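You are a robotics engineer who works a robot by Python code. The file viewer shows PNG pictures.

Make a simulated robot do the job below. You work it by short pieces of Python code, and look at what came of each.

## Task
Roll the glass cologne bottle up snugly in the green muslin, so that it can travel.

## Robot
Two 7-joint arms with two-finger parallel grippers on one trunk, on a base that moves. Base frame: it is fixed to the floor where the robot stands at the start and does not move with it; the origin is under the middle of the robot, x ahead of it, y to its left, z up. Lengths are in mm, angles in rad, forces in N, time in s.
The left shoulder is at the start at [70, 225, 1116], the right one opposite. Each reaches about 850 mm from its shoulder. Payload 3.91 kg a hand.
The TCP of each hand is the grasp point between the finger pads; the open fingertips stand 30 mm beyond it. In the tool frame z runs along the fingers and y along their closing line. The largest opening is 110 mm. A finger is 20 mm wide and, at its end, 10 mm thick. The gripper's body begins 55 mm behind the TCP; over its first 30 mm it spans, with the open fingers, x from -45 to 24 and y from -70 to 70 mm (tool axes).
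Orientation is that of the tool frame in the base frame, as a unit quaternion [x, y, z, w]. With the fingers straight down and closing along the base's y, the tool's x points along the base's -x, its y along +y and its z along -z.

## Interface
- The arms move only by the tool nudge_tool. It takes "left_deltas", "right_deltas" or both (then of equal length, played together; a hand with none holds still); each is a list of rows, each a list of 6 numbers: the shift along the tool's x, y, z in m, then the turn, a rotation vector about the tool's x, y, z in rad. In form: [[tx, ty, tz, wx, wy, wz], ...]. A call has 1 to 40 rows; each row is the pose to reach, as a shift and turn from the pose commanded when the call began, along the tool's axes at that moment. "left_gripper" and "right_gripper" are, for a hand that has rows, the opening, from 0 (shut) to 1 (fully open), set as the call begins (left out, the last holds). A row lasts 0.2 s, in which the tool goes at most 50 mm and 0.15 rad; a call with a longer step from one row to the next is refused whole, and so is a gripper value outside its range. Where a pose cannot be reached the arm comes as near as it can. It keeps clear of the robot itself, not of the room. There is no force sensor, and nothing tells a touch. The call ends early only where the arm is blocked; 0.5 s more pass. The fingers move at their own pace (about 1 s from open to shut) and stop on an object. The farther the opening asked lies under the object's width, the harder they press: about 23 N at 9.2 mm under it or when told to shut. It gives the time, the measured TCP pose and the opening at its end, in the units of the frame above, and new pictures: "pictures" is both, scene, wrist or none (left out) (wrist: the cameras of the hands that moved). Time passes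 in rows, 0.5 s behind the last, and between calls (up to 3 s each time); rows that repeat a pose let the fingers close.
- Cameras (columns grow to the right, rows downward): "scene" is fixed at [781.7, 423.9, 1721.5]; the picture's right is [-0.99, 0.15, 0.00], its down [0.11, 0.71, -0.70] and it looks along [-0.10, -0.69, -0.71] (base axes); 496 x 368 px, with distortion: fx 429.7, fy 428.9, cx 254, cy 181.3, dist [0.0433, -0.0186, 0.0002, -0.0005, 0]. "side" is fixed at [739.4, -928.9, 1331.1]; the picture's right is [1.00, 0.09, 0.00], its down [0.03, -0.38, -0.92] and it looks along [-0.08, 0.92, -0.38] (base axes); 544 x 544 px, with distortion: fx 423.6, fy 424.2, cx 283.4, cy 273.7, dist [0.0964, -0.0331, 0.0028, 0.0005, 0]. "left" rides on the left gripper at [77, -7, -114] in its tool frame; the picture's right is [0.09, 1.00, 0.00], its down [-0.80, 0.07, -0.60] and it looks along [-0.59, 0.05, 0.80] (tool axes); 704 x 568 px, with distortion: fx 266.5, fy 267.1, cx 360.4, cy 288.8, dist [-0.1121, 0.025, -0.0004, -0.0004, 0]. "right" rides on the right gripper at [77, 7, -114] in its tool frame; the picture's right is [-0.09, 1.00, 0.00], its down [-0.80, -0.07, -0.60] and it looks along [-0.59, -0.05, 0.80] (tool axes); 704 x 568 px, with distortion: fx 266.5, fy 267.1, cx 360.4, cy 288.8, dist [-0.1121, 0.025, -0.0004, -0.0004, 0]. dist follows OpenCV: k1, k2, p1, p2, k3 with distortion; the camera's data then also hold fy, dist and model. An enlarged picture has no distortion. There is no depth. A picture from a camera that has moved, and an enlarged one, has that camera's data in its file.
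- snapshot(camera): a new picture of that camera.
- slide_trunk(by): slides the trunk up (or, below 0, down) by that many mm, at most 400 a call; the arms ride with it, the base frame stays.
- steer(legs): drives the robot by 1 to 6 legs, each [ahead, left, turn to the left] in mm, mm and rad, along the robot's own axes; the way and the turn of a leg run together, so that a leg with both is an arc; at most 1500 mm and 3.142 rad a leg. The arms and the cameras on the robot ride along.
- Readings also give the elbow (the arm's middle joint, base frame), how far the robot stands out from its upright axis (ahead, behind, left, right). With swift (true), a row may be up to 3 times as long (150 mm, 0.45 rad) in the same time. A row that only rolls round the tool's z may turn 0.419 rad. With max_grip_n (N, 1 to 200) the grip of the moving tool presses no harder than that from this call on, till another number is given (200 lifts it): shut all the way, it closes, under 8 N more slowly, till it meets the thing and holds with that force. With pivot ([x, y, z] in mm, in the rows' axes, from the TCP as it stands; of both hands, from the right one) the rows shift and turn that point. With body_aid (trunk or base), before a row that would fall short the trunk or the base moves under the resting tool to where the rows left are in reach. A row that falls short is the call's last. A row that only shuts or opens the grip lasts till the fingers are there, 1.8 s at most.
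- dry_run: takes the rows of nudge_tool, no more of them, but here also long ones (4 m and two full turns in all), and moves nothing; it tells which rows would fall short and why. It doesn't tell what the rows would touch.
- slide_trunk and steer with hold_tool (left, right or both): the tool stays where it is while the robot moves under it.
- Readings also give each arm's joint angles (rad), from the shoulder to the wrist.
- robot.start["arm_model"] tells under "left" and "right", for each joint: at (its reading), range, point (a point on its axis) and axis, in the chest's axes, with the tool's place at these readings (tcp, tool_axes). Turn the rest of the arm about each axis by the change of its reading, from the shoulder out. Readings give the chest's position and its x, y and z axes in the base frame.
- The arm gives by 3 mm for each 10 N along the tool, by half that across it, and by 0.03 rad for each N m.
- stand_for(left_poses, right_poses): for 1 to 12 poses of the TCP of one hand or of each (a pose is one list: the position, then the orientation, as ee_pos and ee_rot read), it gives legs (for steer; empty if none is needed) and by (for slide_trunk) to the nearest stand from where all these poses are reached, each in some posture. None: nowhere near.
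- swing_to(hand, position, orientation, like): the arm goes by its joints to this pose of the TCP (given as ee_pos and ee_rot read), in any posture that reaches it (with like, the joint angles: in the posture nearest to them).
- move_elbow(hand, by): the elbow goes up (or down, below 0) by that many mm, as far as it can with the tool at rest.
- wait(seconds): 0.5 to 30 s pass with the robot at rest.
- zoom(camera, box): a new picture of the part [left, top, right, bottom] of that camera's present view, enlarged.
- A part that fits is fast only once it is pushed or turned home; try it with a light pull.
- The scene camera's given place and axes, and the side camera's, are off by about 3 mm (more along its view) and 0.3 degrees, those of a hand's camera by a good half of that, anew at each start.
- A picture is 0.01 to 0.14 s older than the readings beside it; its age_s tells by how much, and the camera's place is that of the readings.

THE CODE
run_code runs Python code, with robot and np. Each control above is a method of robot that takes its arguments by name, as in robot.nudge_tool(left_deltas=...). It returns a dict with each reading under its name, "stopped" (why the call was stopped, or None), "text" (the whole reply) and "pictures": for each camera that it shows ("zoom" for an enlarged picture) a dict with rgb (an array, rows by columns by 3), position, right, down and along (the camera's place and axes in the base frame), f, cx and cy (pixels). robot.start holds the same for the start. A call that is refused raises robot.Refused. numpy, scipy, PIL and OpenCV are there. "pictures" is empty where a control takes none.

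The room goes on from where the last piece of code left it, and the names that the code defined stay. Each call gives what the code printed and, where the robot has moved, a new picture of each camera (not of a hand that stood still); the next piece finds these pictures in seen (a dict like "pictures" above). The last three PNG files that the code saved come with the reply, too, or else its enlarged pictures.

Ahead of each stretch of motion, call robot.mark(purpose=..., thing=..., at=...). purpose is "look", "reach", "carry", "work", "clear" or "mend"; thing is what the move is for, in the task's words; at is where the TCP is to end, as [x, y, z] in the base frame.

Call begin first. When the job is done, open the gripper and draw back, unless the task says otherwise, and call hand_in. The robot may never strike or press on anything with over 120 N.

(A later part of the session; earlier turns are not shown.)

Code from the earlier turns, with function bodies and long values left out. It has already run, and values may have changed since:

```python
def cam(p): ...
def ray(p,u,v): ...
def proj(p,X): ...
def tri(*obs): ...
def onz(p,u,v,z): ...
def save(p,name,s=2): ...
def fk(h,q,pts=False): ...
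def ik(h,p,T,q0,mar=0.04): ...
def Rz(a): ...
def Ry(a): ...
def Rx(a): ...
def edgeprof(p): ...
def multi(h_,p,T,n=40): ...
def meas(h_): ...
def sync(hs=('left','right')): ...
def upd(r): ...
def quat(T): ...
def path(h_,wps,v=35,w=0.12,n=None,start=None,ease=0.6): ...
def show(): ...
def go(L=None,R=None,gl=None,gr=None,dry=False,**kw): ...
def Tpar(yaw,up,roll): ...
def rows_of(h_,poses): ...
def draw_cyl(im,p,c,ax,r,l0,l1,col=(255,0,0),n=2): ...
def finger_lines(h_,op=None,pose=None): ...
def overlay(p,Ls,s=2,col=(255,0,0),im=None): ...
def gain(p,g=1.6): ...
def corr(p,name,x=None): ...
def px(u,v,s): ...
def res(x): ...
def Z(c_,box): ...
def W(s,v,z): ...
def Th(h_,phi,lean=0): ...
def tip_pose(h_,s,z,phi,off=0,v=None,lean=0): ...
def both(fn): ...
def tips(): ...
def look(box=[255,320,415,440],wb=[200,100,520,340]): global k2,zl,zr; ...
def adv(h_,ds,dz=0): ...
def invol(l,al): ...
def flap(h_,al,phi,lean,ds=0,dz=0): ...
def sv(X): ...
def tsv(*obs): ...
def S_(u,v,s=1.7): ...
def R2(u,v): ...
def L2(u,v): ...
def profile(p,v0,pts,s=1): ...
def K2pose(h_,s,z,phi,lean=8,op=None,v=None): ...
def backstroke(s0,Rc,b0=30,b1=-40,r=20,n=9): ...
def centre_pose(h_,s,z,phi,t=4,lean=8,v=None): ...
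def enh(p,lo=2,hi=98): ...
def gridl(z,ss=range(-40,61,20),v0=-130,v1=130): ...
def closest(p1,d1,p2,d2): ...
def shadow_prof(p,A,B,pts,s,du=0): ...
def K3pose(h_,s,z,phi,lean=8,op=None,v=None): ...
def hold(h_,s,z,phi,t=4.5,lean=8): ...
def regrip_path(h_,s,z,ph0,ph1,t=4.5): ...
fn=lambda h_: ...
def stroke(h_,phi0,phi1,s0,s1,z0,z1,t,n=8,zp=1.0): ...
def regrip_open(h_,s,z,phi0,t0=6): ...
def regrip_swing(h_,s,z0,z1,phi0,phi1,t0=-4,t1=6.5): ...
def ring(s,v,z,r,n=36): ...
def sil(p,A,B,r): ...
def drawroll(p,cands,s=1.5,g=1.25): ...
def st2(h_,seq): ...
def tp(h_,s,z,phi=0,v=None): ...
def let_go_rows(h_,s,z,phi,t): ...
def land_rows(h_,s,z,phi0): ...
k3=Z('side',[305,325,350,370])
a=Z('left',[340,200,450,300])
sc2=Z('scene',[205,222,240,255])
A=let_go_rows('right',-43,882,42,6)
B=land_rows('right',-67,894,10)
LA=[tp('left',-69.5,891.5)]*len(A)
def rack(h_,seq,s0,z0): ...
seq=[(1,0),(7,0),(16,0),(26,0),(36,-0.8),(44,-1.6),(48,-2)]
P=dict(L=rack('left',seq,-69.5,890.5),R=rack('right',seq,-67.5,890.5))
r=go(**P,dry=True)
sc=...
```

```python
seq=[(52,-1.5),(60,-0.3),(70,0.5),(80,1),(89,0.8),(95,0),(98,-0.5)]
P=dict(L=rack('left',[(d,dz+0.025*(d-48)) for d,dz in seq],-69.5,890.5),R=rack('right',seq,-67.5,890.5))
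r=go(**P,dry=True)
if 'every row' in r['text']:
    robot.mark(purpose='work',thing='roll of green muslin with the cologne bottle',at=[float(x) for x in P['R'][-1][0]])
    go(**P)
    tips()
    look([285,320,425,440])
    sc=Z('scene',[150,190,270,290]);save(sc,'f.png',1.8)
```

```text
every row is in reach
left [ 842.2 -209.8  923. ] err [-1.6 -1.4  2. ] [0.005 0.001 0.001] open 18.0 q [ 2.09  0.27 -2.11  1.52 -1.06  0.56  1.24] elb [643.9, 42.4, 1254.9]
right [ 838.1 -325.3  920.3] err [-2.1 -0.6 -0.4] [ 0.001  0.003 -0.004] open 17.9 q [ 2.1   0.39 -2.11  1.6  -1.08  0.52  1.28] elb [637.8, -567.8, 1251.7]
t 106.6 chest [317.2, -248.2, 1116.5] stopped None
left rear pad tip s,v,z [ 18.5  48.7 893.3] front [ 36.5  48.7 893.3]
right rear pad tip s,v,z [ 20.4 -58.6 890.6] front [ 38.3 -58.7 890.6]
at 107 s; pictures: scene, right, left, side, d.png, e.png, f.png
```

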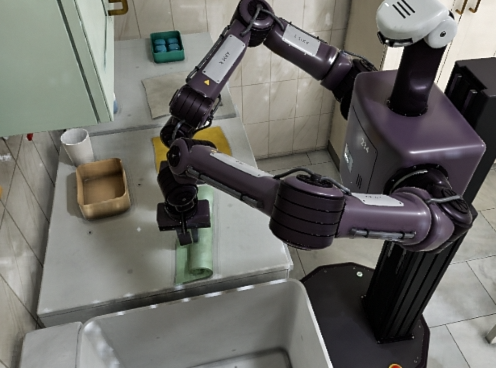

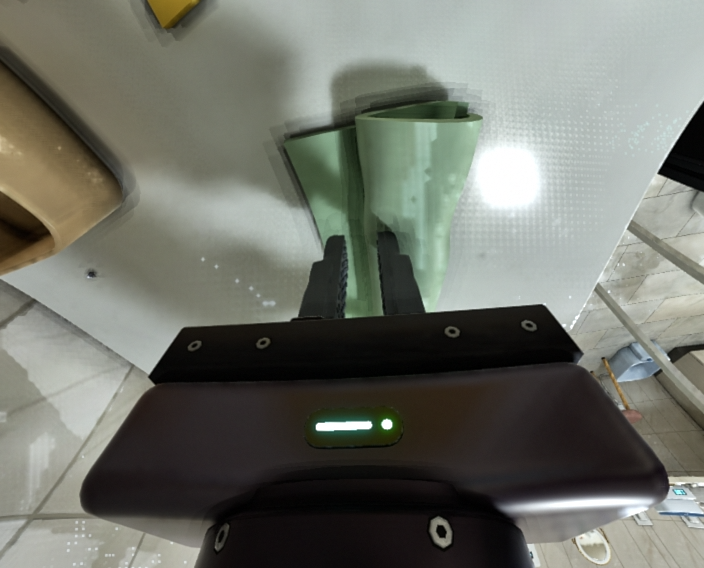

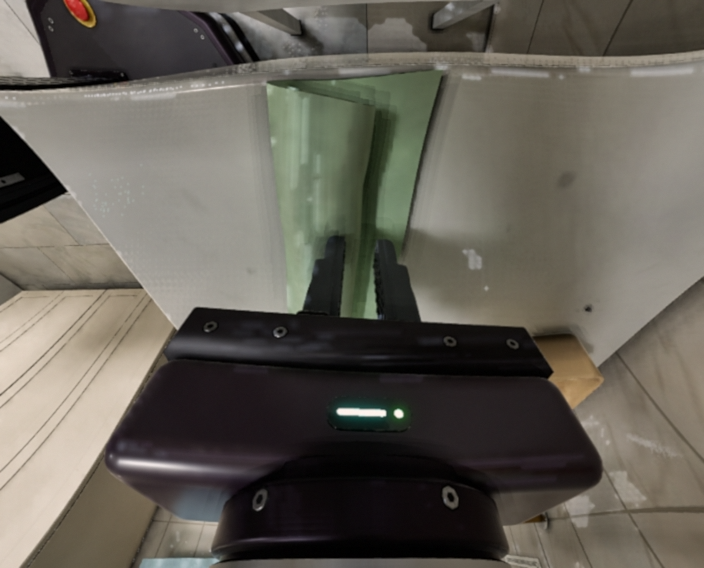

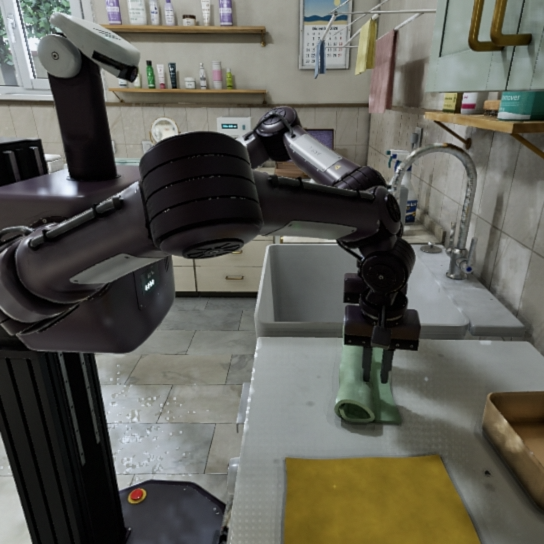

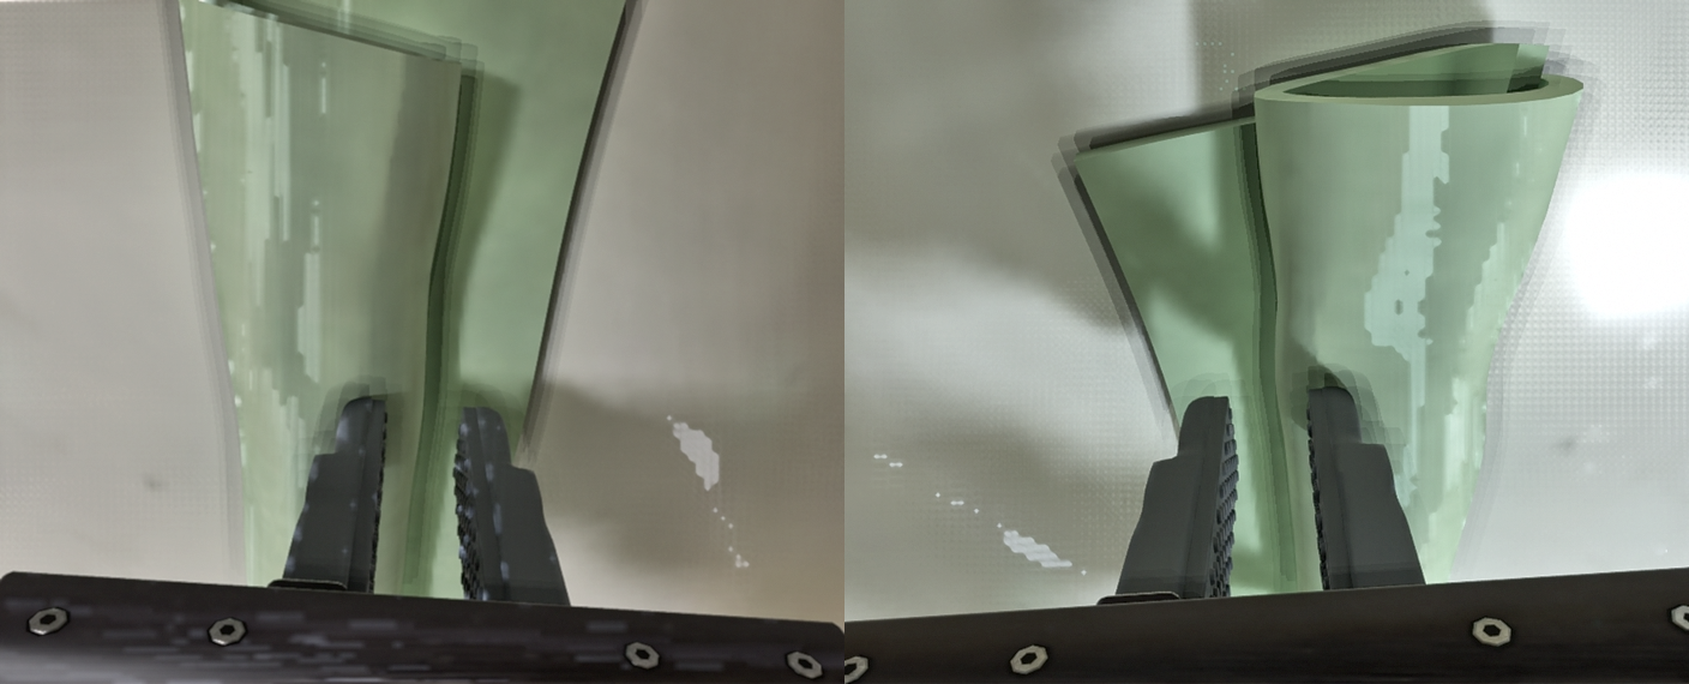

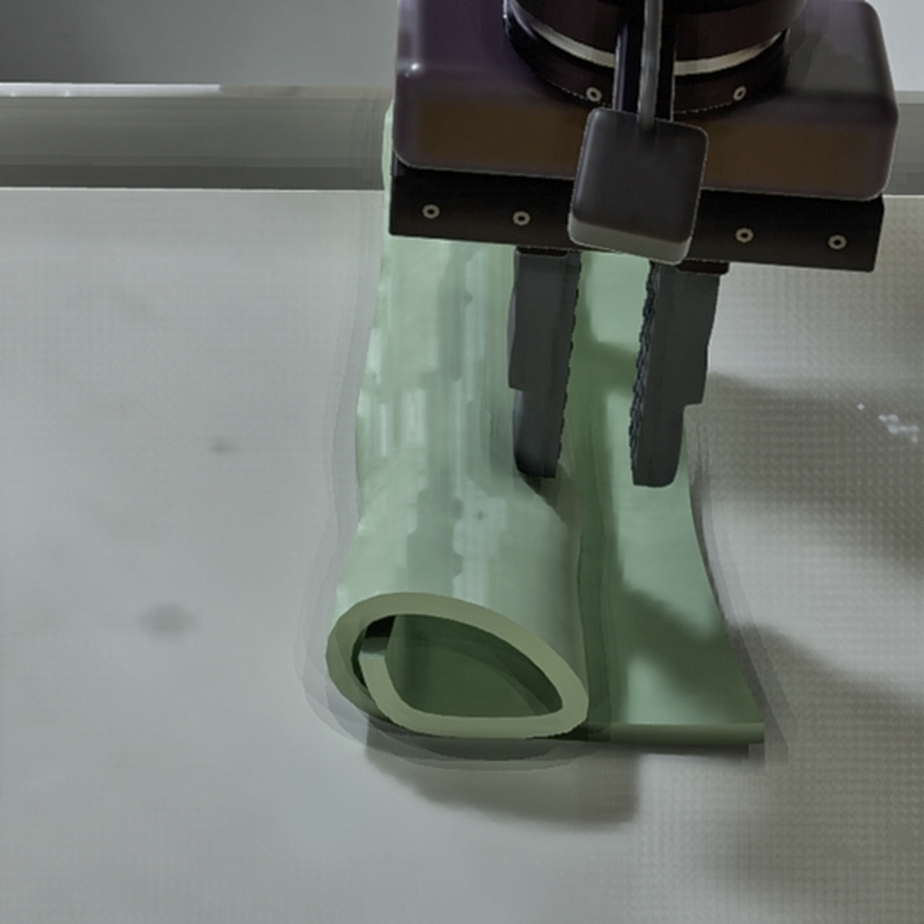

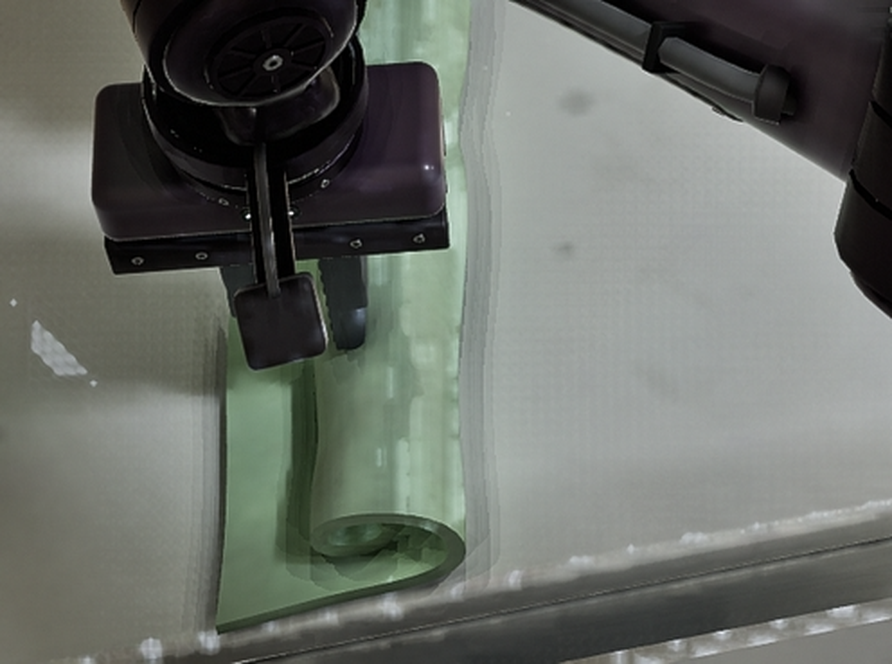

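```python
print('side rear', [sv(onz(*S_(u,v),877)) for u,v in [(378,300),(358,420),(358,505)]])
print('side front',[sv(onz(*S_(u,v),877)) for u,v in [(580,500),(578,560)]])
print('scene rear',[sv(onz(sc,*px(u,v,1.8),877)) for u,v in [(470,40),(462,140),(468,230),(459,380)]])
print('scene front',[sv(onz(sc,*px(u,v,1.8),877)) for u,v in [(315,385),(319,440)]])
print('tail end',[sv(onz(*S_(u,v),856)) for u,v in [(763,725),(706,560),(686,450)]],[sv(onz(sc,*px(u,v,1.8),856)) for u,v in [(219,626),(227,480),(226,340)]])
```

```text
side rear [array([-25.1,  24.9, 877. ]), array([-29.4, -33.3, 877. ]), array([-28.6, -69.7, 877. ])]
side front [array([ 27.5, -59.5, 877. ]), array([ 25.9, -83.8, 877. ])]
scene rear [array([ -33.7, -100.6,  877. ]), array([-28.9, -48.3, 877. ]), array([-30. ,  -3.5, 877. ]), array([-24.6,  65.1, 877. ])]
scene front [array([ 26.9,  62.2, 877. ]), array([ 25.3,  86.1, 877. ])]
tail end [array([  69.7, -112.5,  856. ]), array([ 61.6, -51.9, 856. ]), array([ 60.3,  -4.8, 856. ])] [array([ 61.3, 144.8, 856. ]), array([ 60.3,  85.4, 856. ]), array([ 62.4,  23.1, 856. ])]
at 107 s; pictures: none, as the robot has not moved
```

```python
wp=[(29,897),(27,906),(17,912),(1,913),(-13,911),(-19,907),(-20,904)]
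P=dict(L=[tp('left',s,z) for s,z in wp],R=[tp('right',s+0.5,z-(1 if i==6 else 0)) for i,(s,z) in enumerate(wp)])
r=go(**P,dry=True)
if 'every row' in r['text']:
    robot.mark(purpose='reach',thing='roll of green muslin with the cologne bottle',at=[float(x) for x in P['R'][-1][0]])
    go(**P)
    tips()
    look([285,320,425,440])
    sc=Z('scene',[150,190,270,290]);save(sc,'f.png',1.8)
```

```text
every row is in reach
left [ 794.7 -209.2  933.4] err [-0.7 -3.3 -0.3] [0.005 0.001 0.001] open 18.0 q [ 2.14  0.36 -2.05  1.73 -1.08  0.52  1.35] elb [630.9, 67.2, 1265.0]
right [ 790.  -323.4  933. ] err [-0.3 -1.3 -0.7] [ 0.001  0.003 -0.004] open 18.0 q [ 2.15  0.47 -2.06  1.81 -1.1   0.48  1.4 ] elb [618.7, -592.0, 1259.7]
t 108.4 chest [317.3, -248.2, 1116.8] stopped None
left rear pad tip s,v,z [-29.   46.8 903.7] front [-11.   46.8 903.7]
right rear pad tip s,v,z [-27.8 -59.2 903.3] front [ -9.8 -59.3 903.3]
at 108 s; pictures: scene, right, left, side, d.png, e.png, f.png
```

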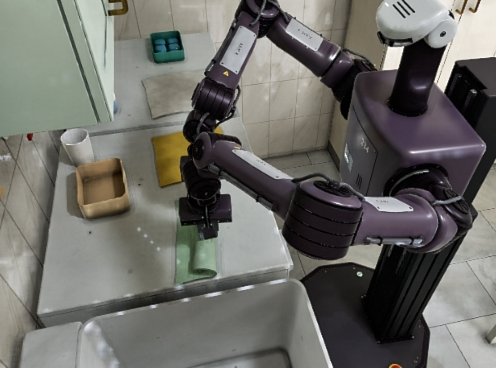

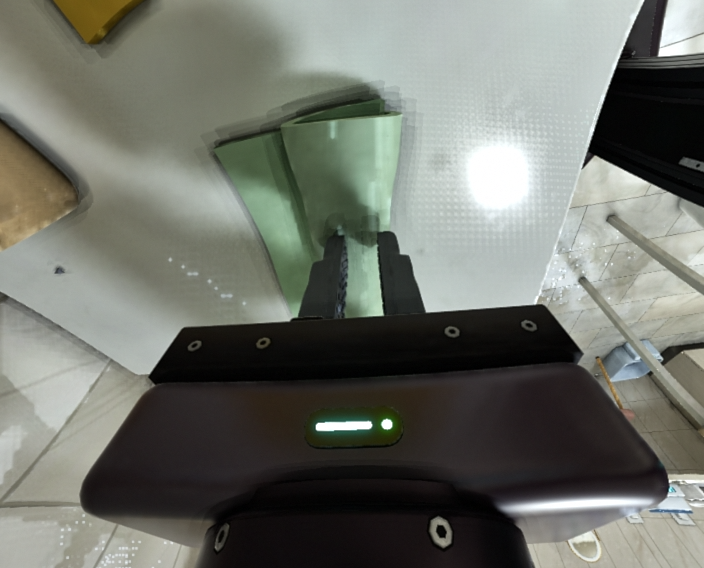

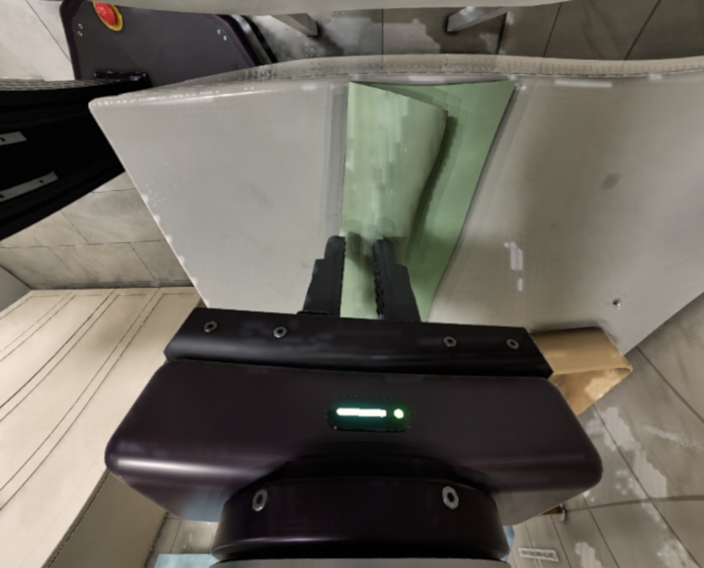

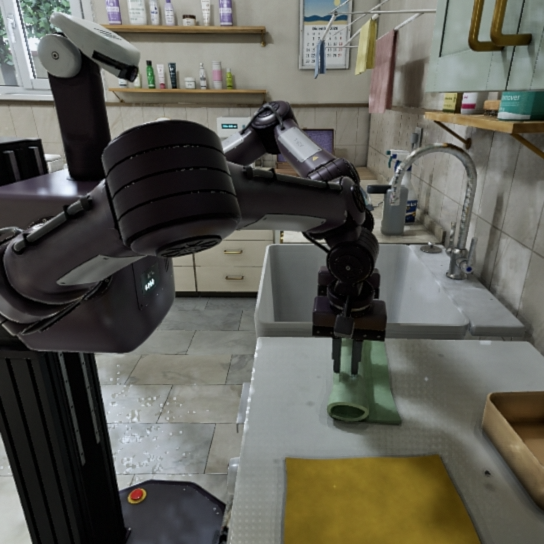

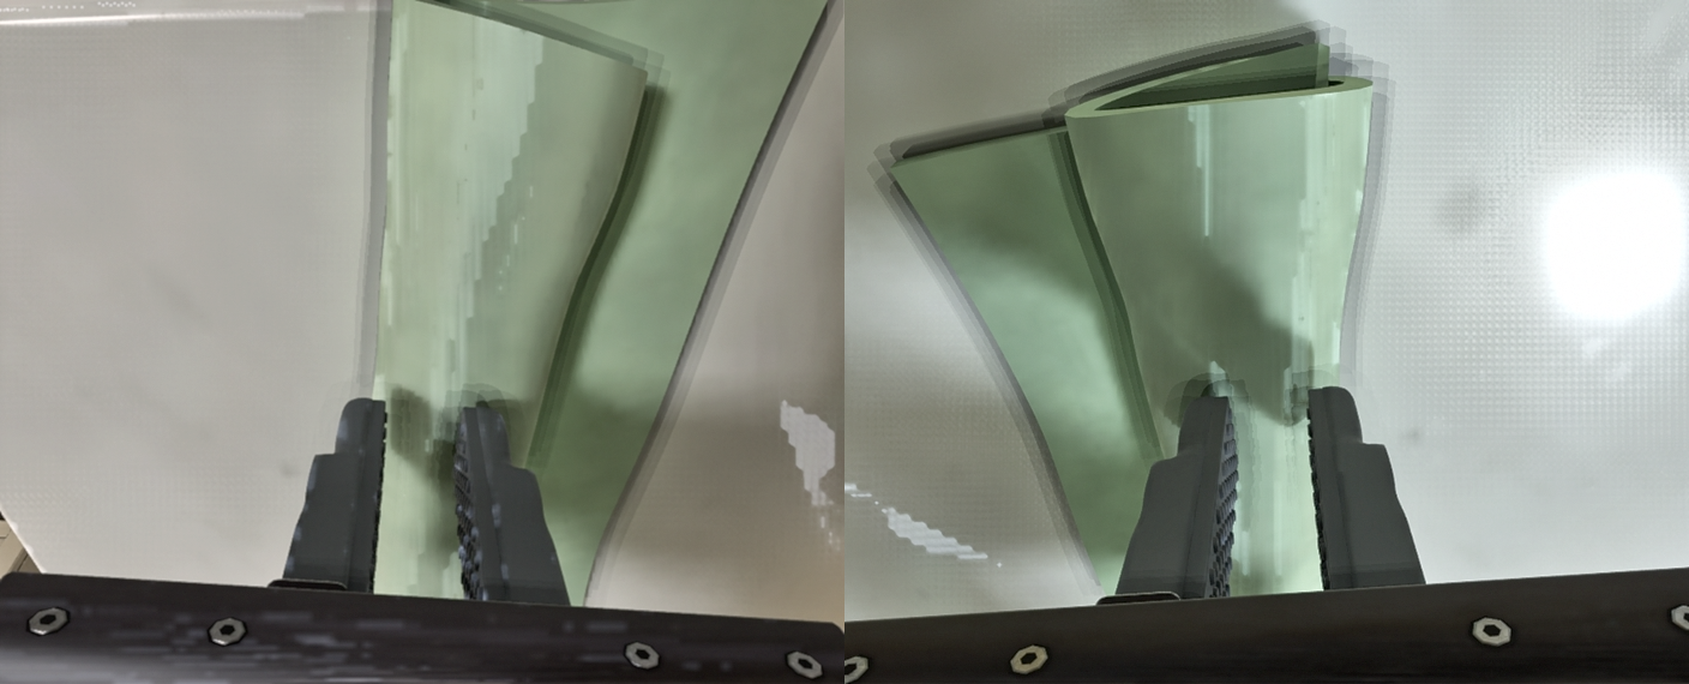

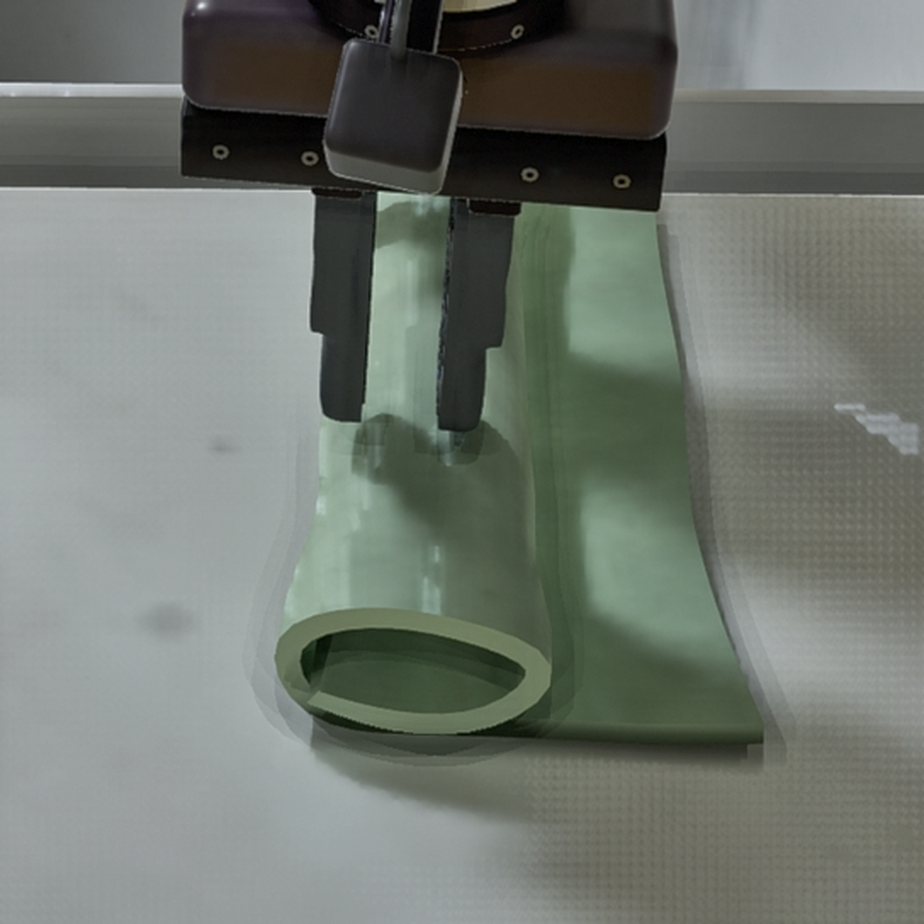

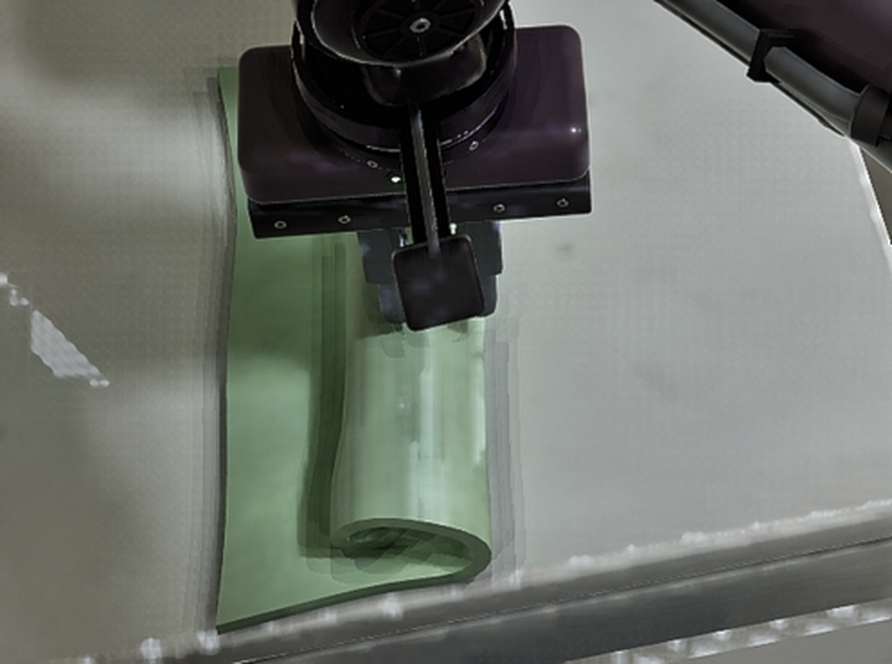

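```python
print('before: side',[sv(onz(*S_(u,v),877)) for u,v in [(318,480),(531,490)]],'scene',[sv(onz(sc,*px(u,v,1.8),877)) for u,v in [(484,370),(344,370)]])
look([285,320,425,440])
sc=Z('scene',[150,190,270,290]);save(sc,'f.png',1.8)
```

```text
before: side [array([-39.1, -60.8, 877. ]), array([ 15.2, -57.2, 877. ])] scene [array([-33.7,  61.5, 877. ]), array([ 16.6,  56.6, 877. ])]
at 108 s; pictures: d.png, e.png, f.png
```

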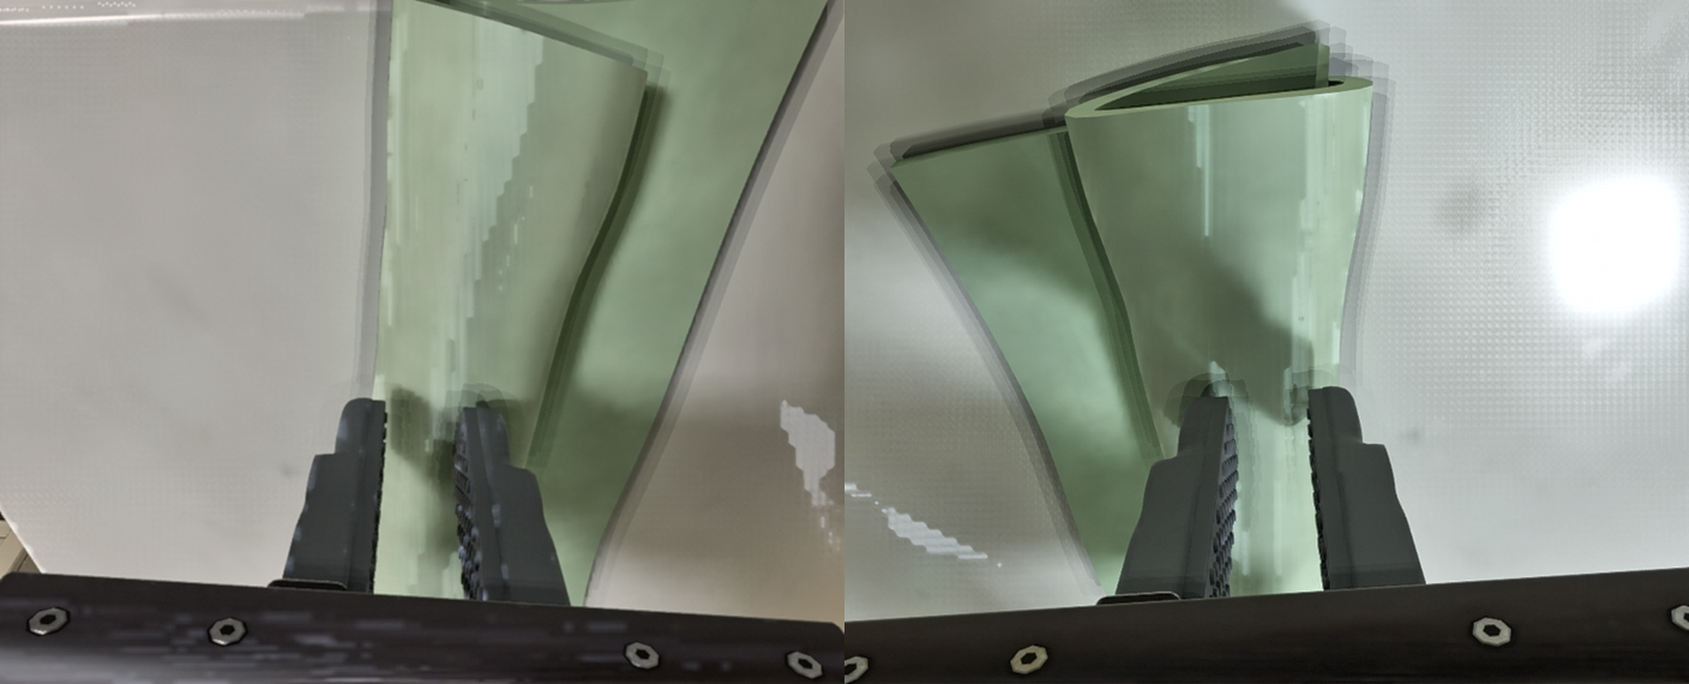

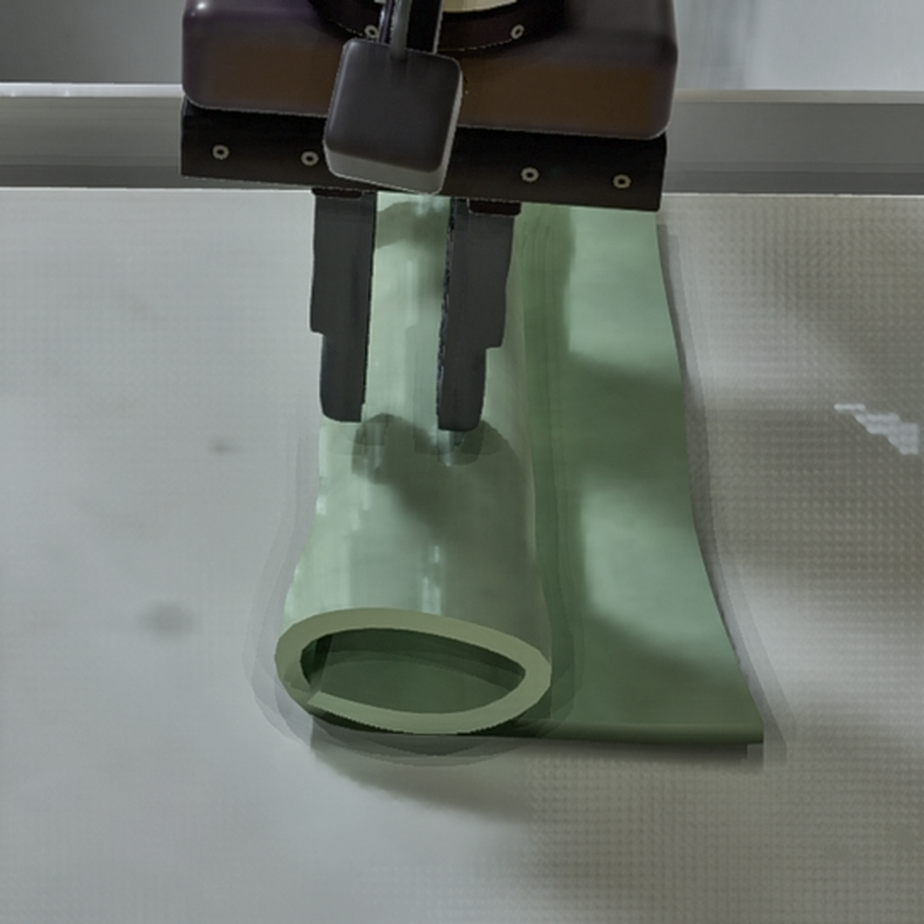

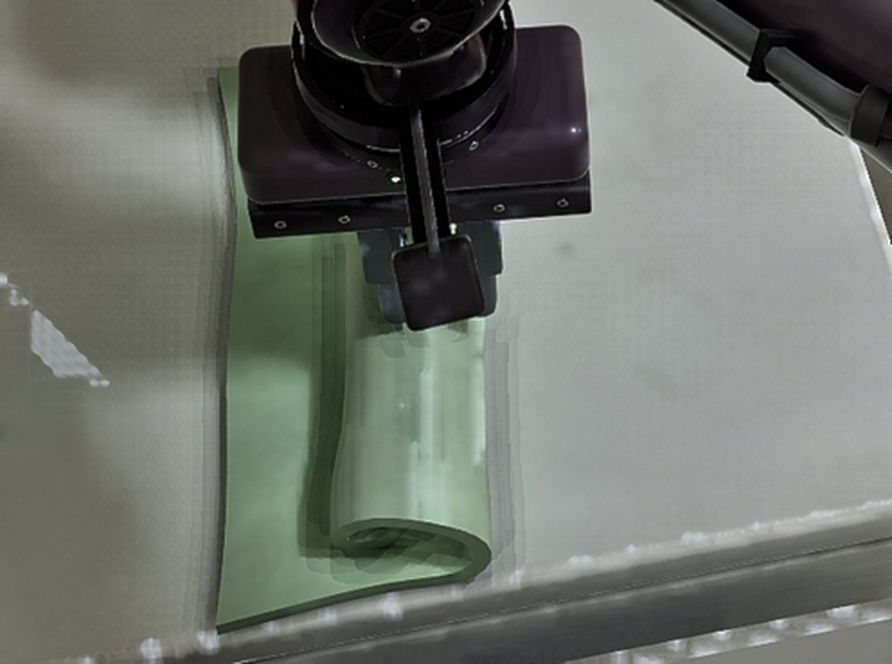

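```python
wp=[(-28,904,903),(-35,901,899),(-36,896,894),(-35,893,891),(-28,894,891.5),(-16,895,892),(-2,895,892.5),(11,894.2,892.5),(20,893,892),(24,892.5,891.8)]
P=dict(L=[tp('left',s,a) for s,a,b in wp],R=[tp('right',s-0.5,b) for s,a,b in wp])
r=go(**P,dry=True)
if 'every row' in r['text']:
    robot.mark(purpose='work',thing='roll of green muslin with the cologne bottle',at=[float(x) for x in P['R'][-1][0]])
    go(**P,gl=24,gr=24)
    tips()
    look([295,320,435,440])
    sc=Z('scene',[150,190,270,290]);save(sc,'f.png',1.8)
```

```text
every row is in reach
left [ 837.2 -209.6  924.2] err [-2.1 -1.4  2. ] [ 0.008  0.    -0.   ] open 23.8 q [ 2.1   0.27 -2.11  1.54 -1.06  0.56  1.25] elb [646.1, 41.9, 1254.4]
right [ 830.8 -325.1  922.5] err [-2.4 -0.7 -0. ] [-0.001  0.004 -0.004] open 24.1 q [ 2.11  0.4  -2.11  1.63 -1.08  0.52  1.3 ] elb [630.7, -572.2, 1255.7]
t 110.7 chest [317.0, -247.5, 1115.2] stopped None
left rear pad tip s,v,z [ 10.6  48.7 894.5] front [ 34.4  48.7 894.5]
right rear pad tip s,v,z [ 10.  -58.8 892.8] front [ 34.1 -58.9 892.7]
at 111 s; pictures: scene, right, left, side, d.png, e.png, f.png
```

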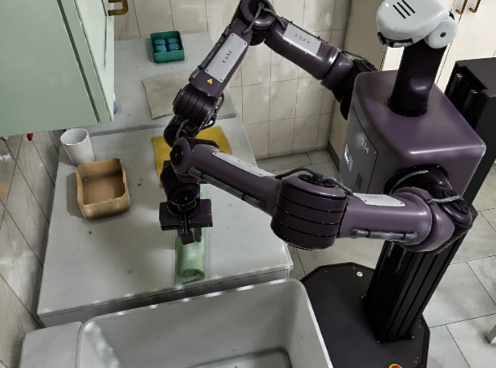

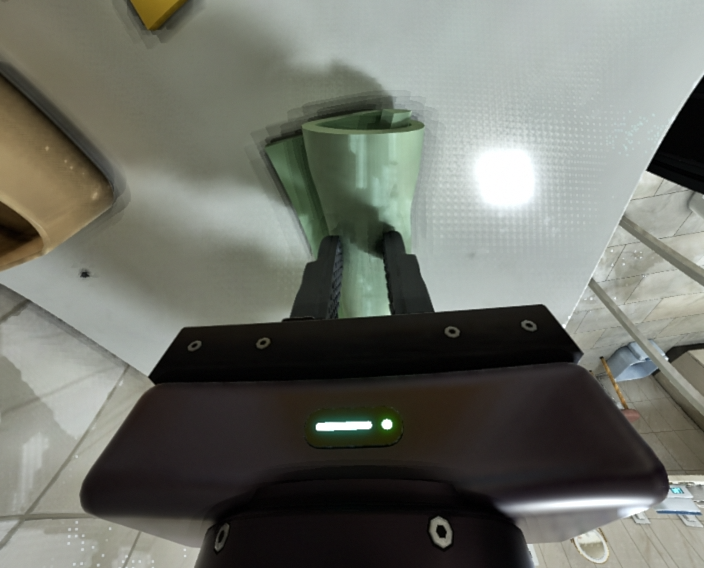

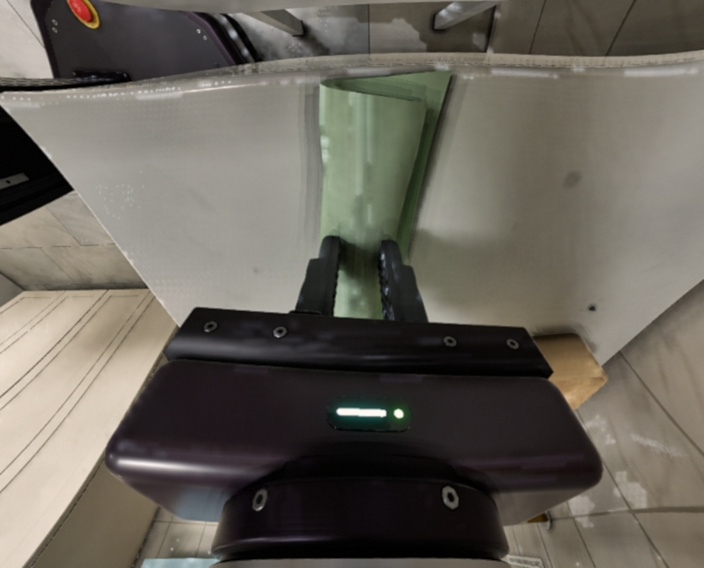

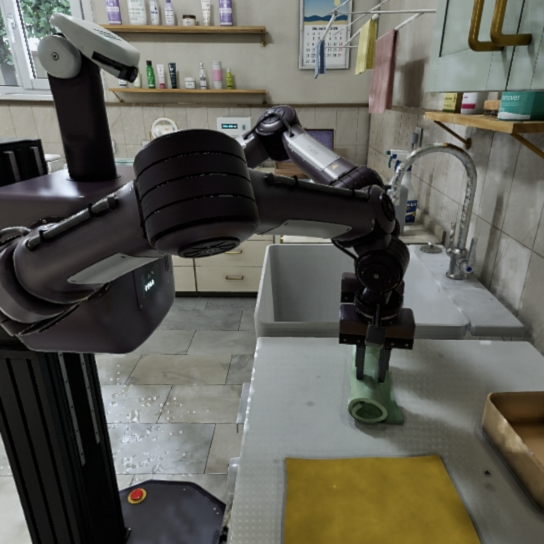

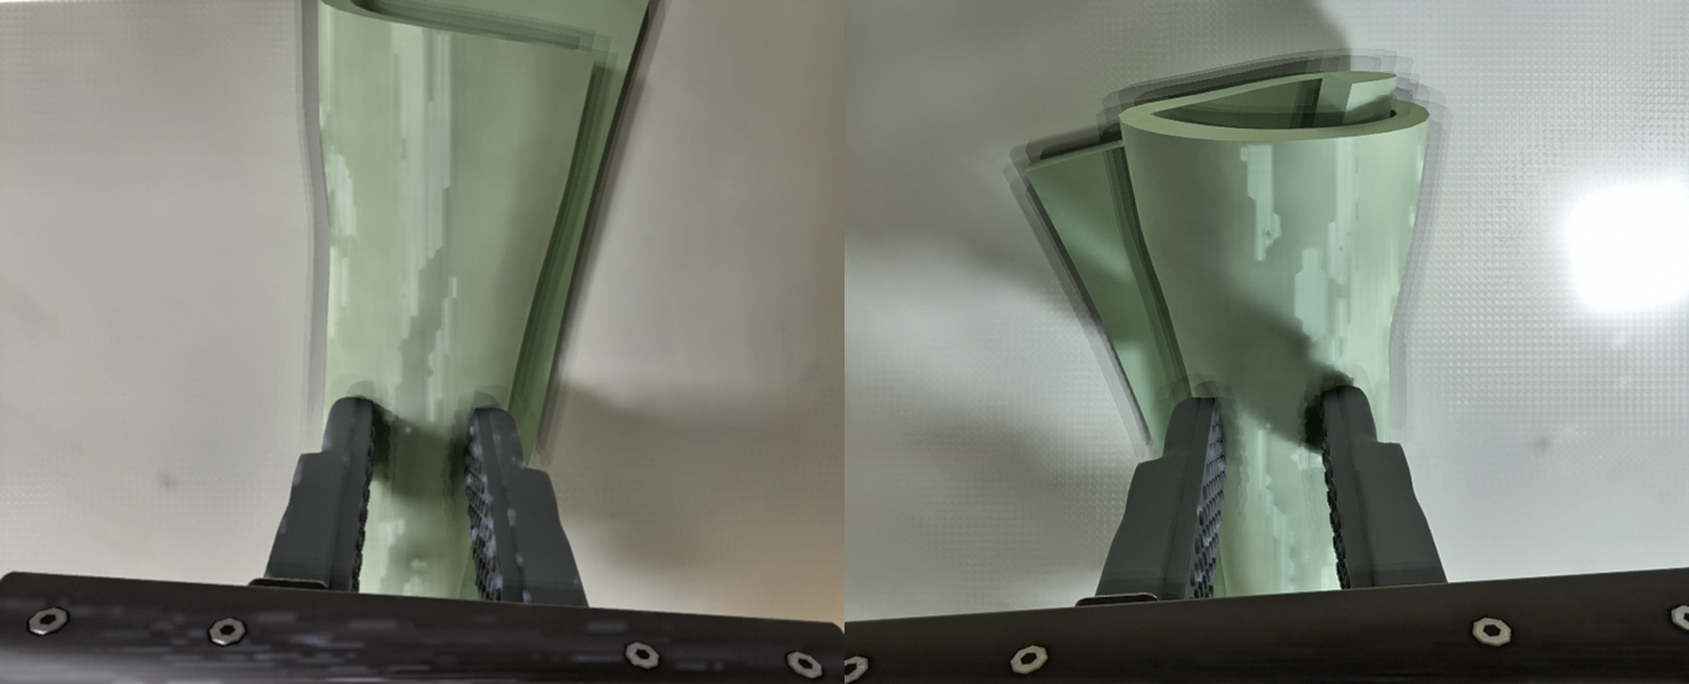

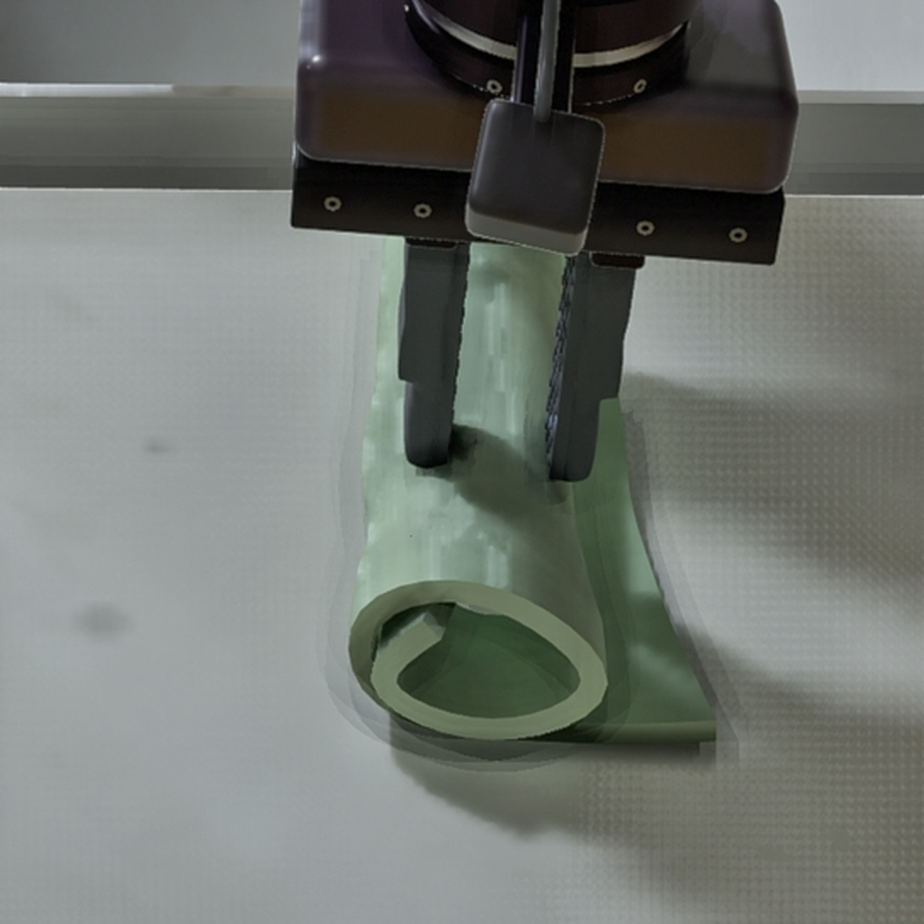

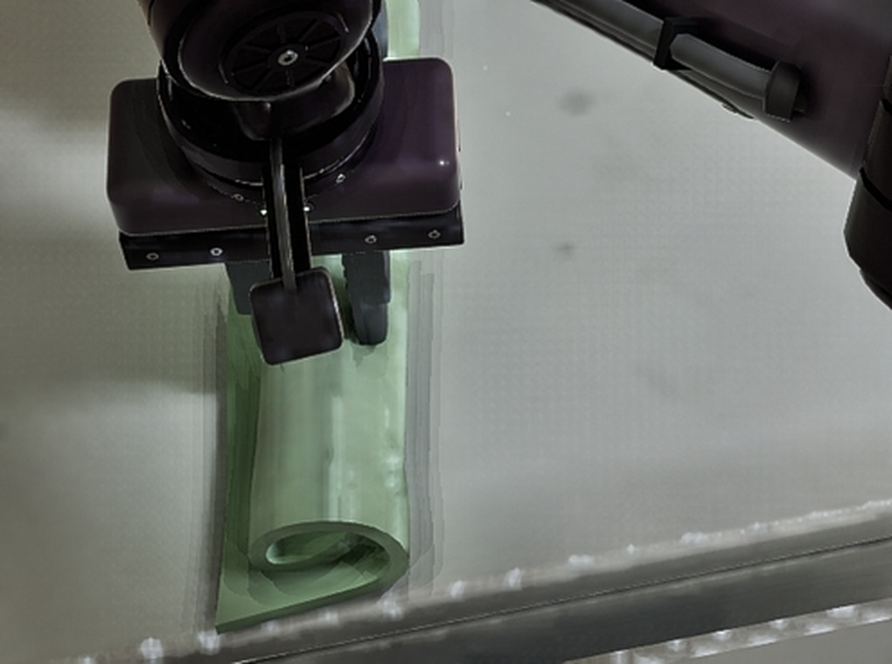

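```python
wp=[(28,893,892.3),(37,894.5,893.5),(48,895.5,894.5),(60,896,895),(71,895.7,894.8),(80,894.7,893.8),(84,894,893)]
P=dict(L=[tp('left',s,a) for s,a,b in wp],R=[tp('right',s-0.5+0.03*(s-24),b) for s,a,b in wp])
r=go(**P,dry=True)
if 'every row' in r['text']:
    robot.mark(purpose='work',thing='roll of green muslin with the cologne bottle',at=[float(x) for x in P['R'][-1][0]])
    go(**P)
    tips()
    look([310,320,450,440])
    sc=Z('scene',[130,190,250,290]);save(sc,'f.png',1.8)
```

```text
every row is in reach
left [ 897.6 -213.9  924.4] err [-1.6 -2.6  0.7] [0.005 0.001 0.001] open 23.8 q [ 2.06  0.12 -2.2   1.22 -1.04  0.7   1.12] elb [656.9, 2.0, 1247.0]
right [ 894.3 -329.1  923.9] err [-0.6 -1.5  0.2] [ 0.002  0.004 -0.004] open 23.4 q [ 2.06  0.26 -2.17  1.32 -1.09  0.63  1.15] elb [649.1, -533.5, 1244.0]
t 112.6 chest [316.8, -247.8, 1115.4] stopped None
left rear pad tip s,v,z [ 71.1  47.5 894.7] front [ 94.9  47.5 894.7]
right rear pad tip s,v,z [ 73.9 -59.4 894.2] front [ 97.3 -59.5 894.2]
at 113 s; pictures: scene, right, left, side, d.png, e.png, f.png
```

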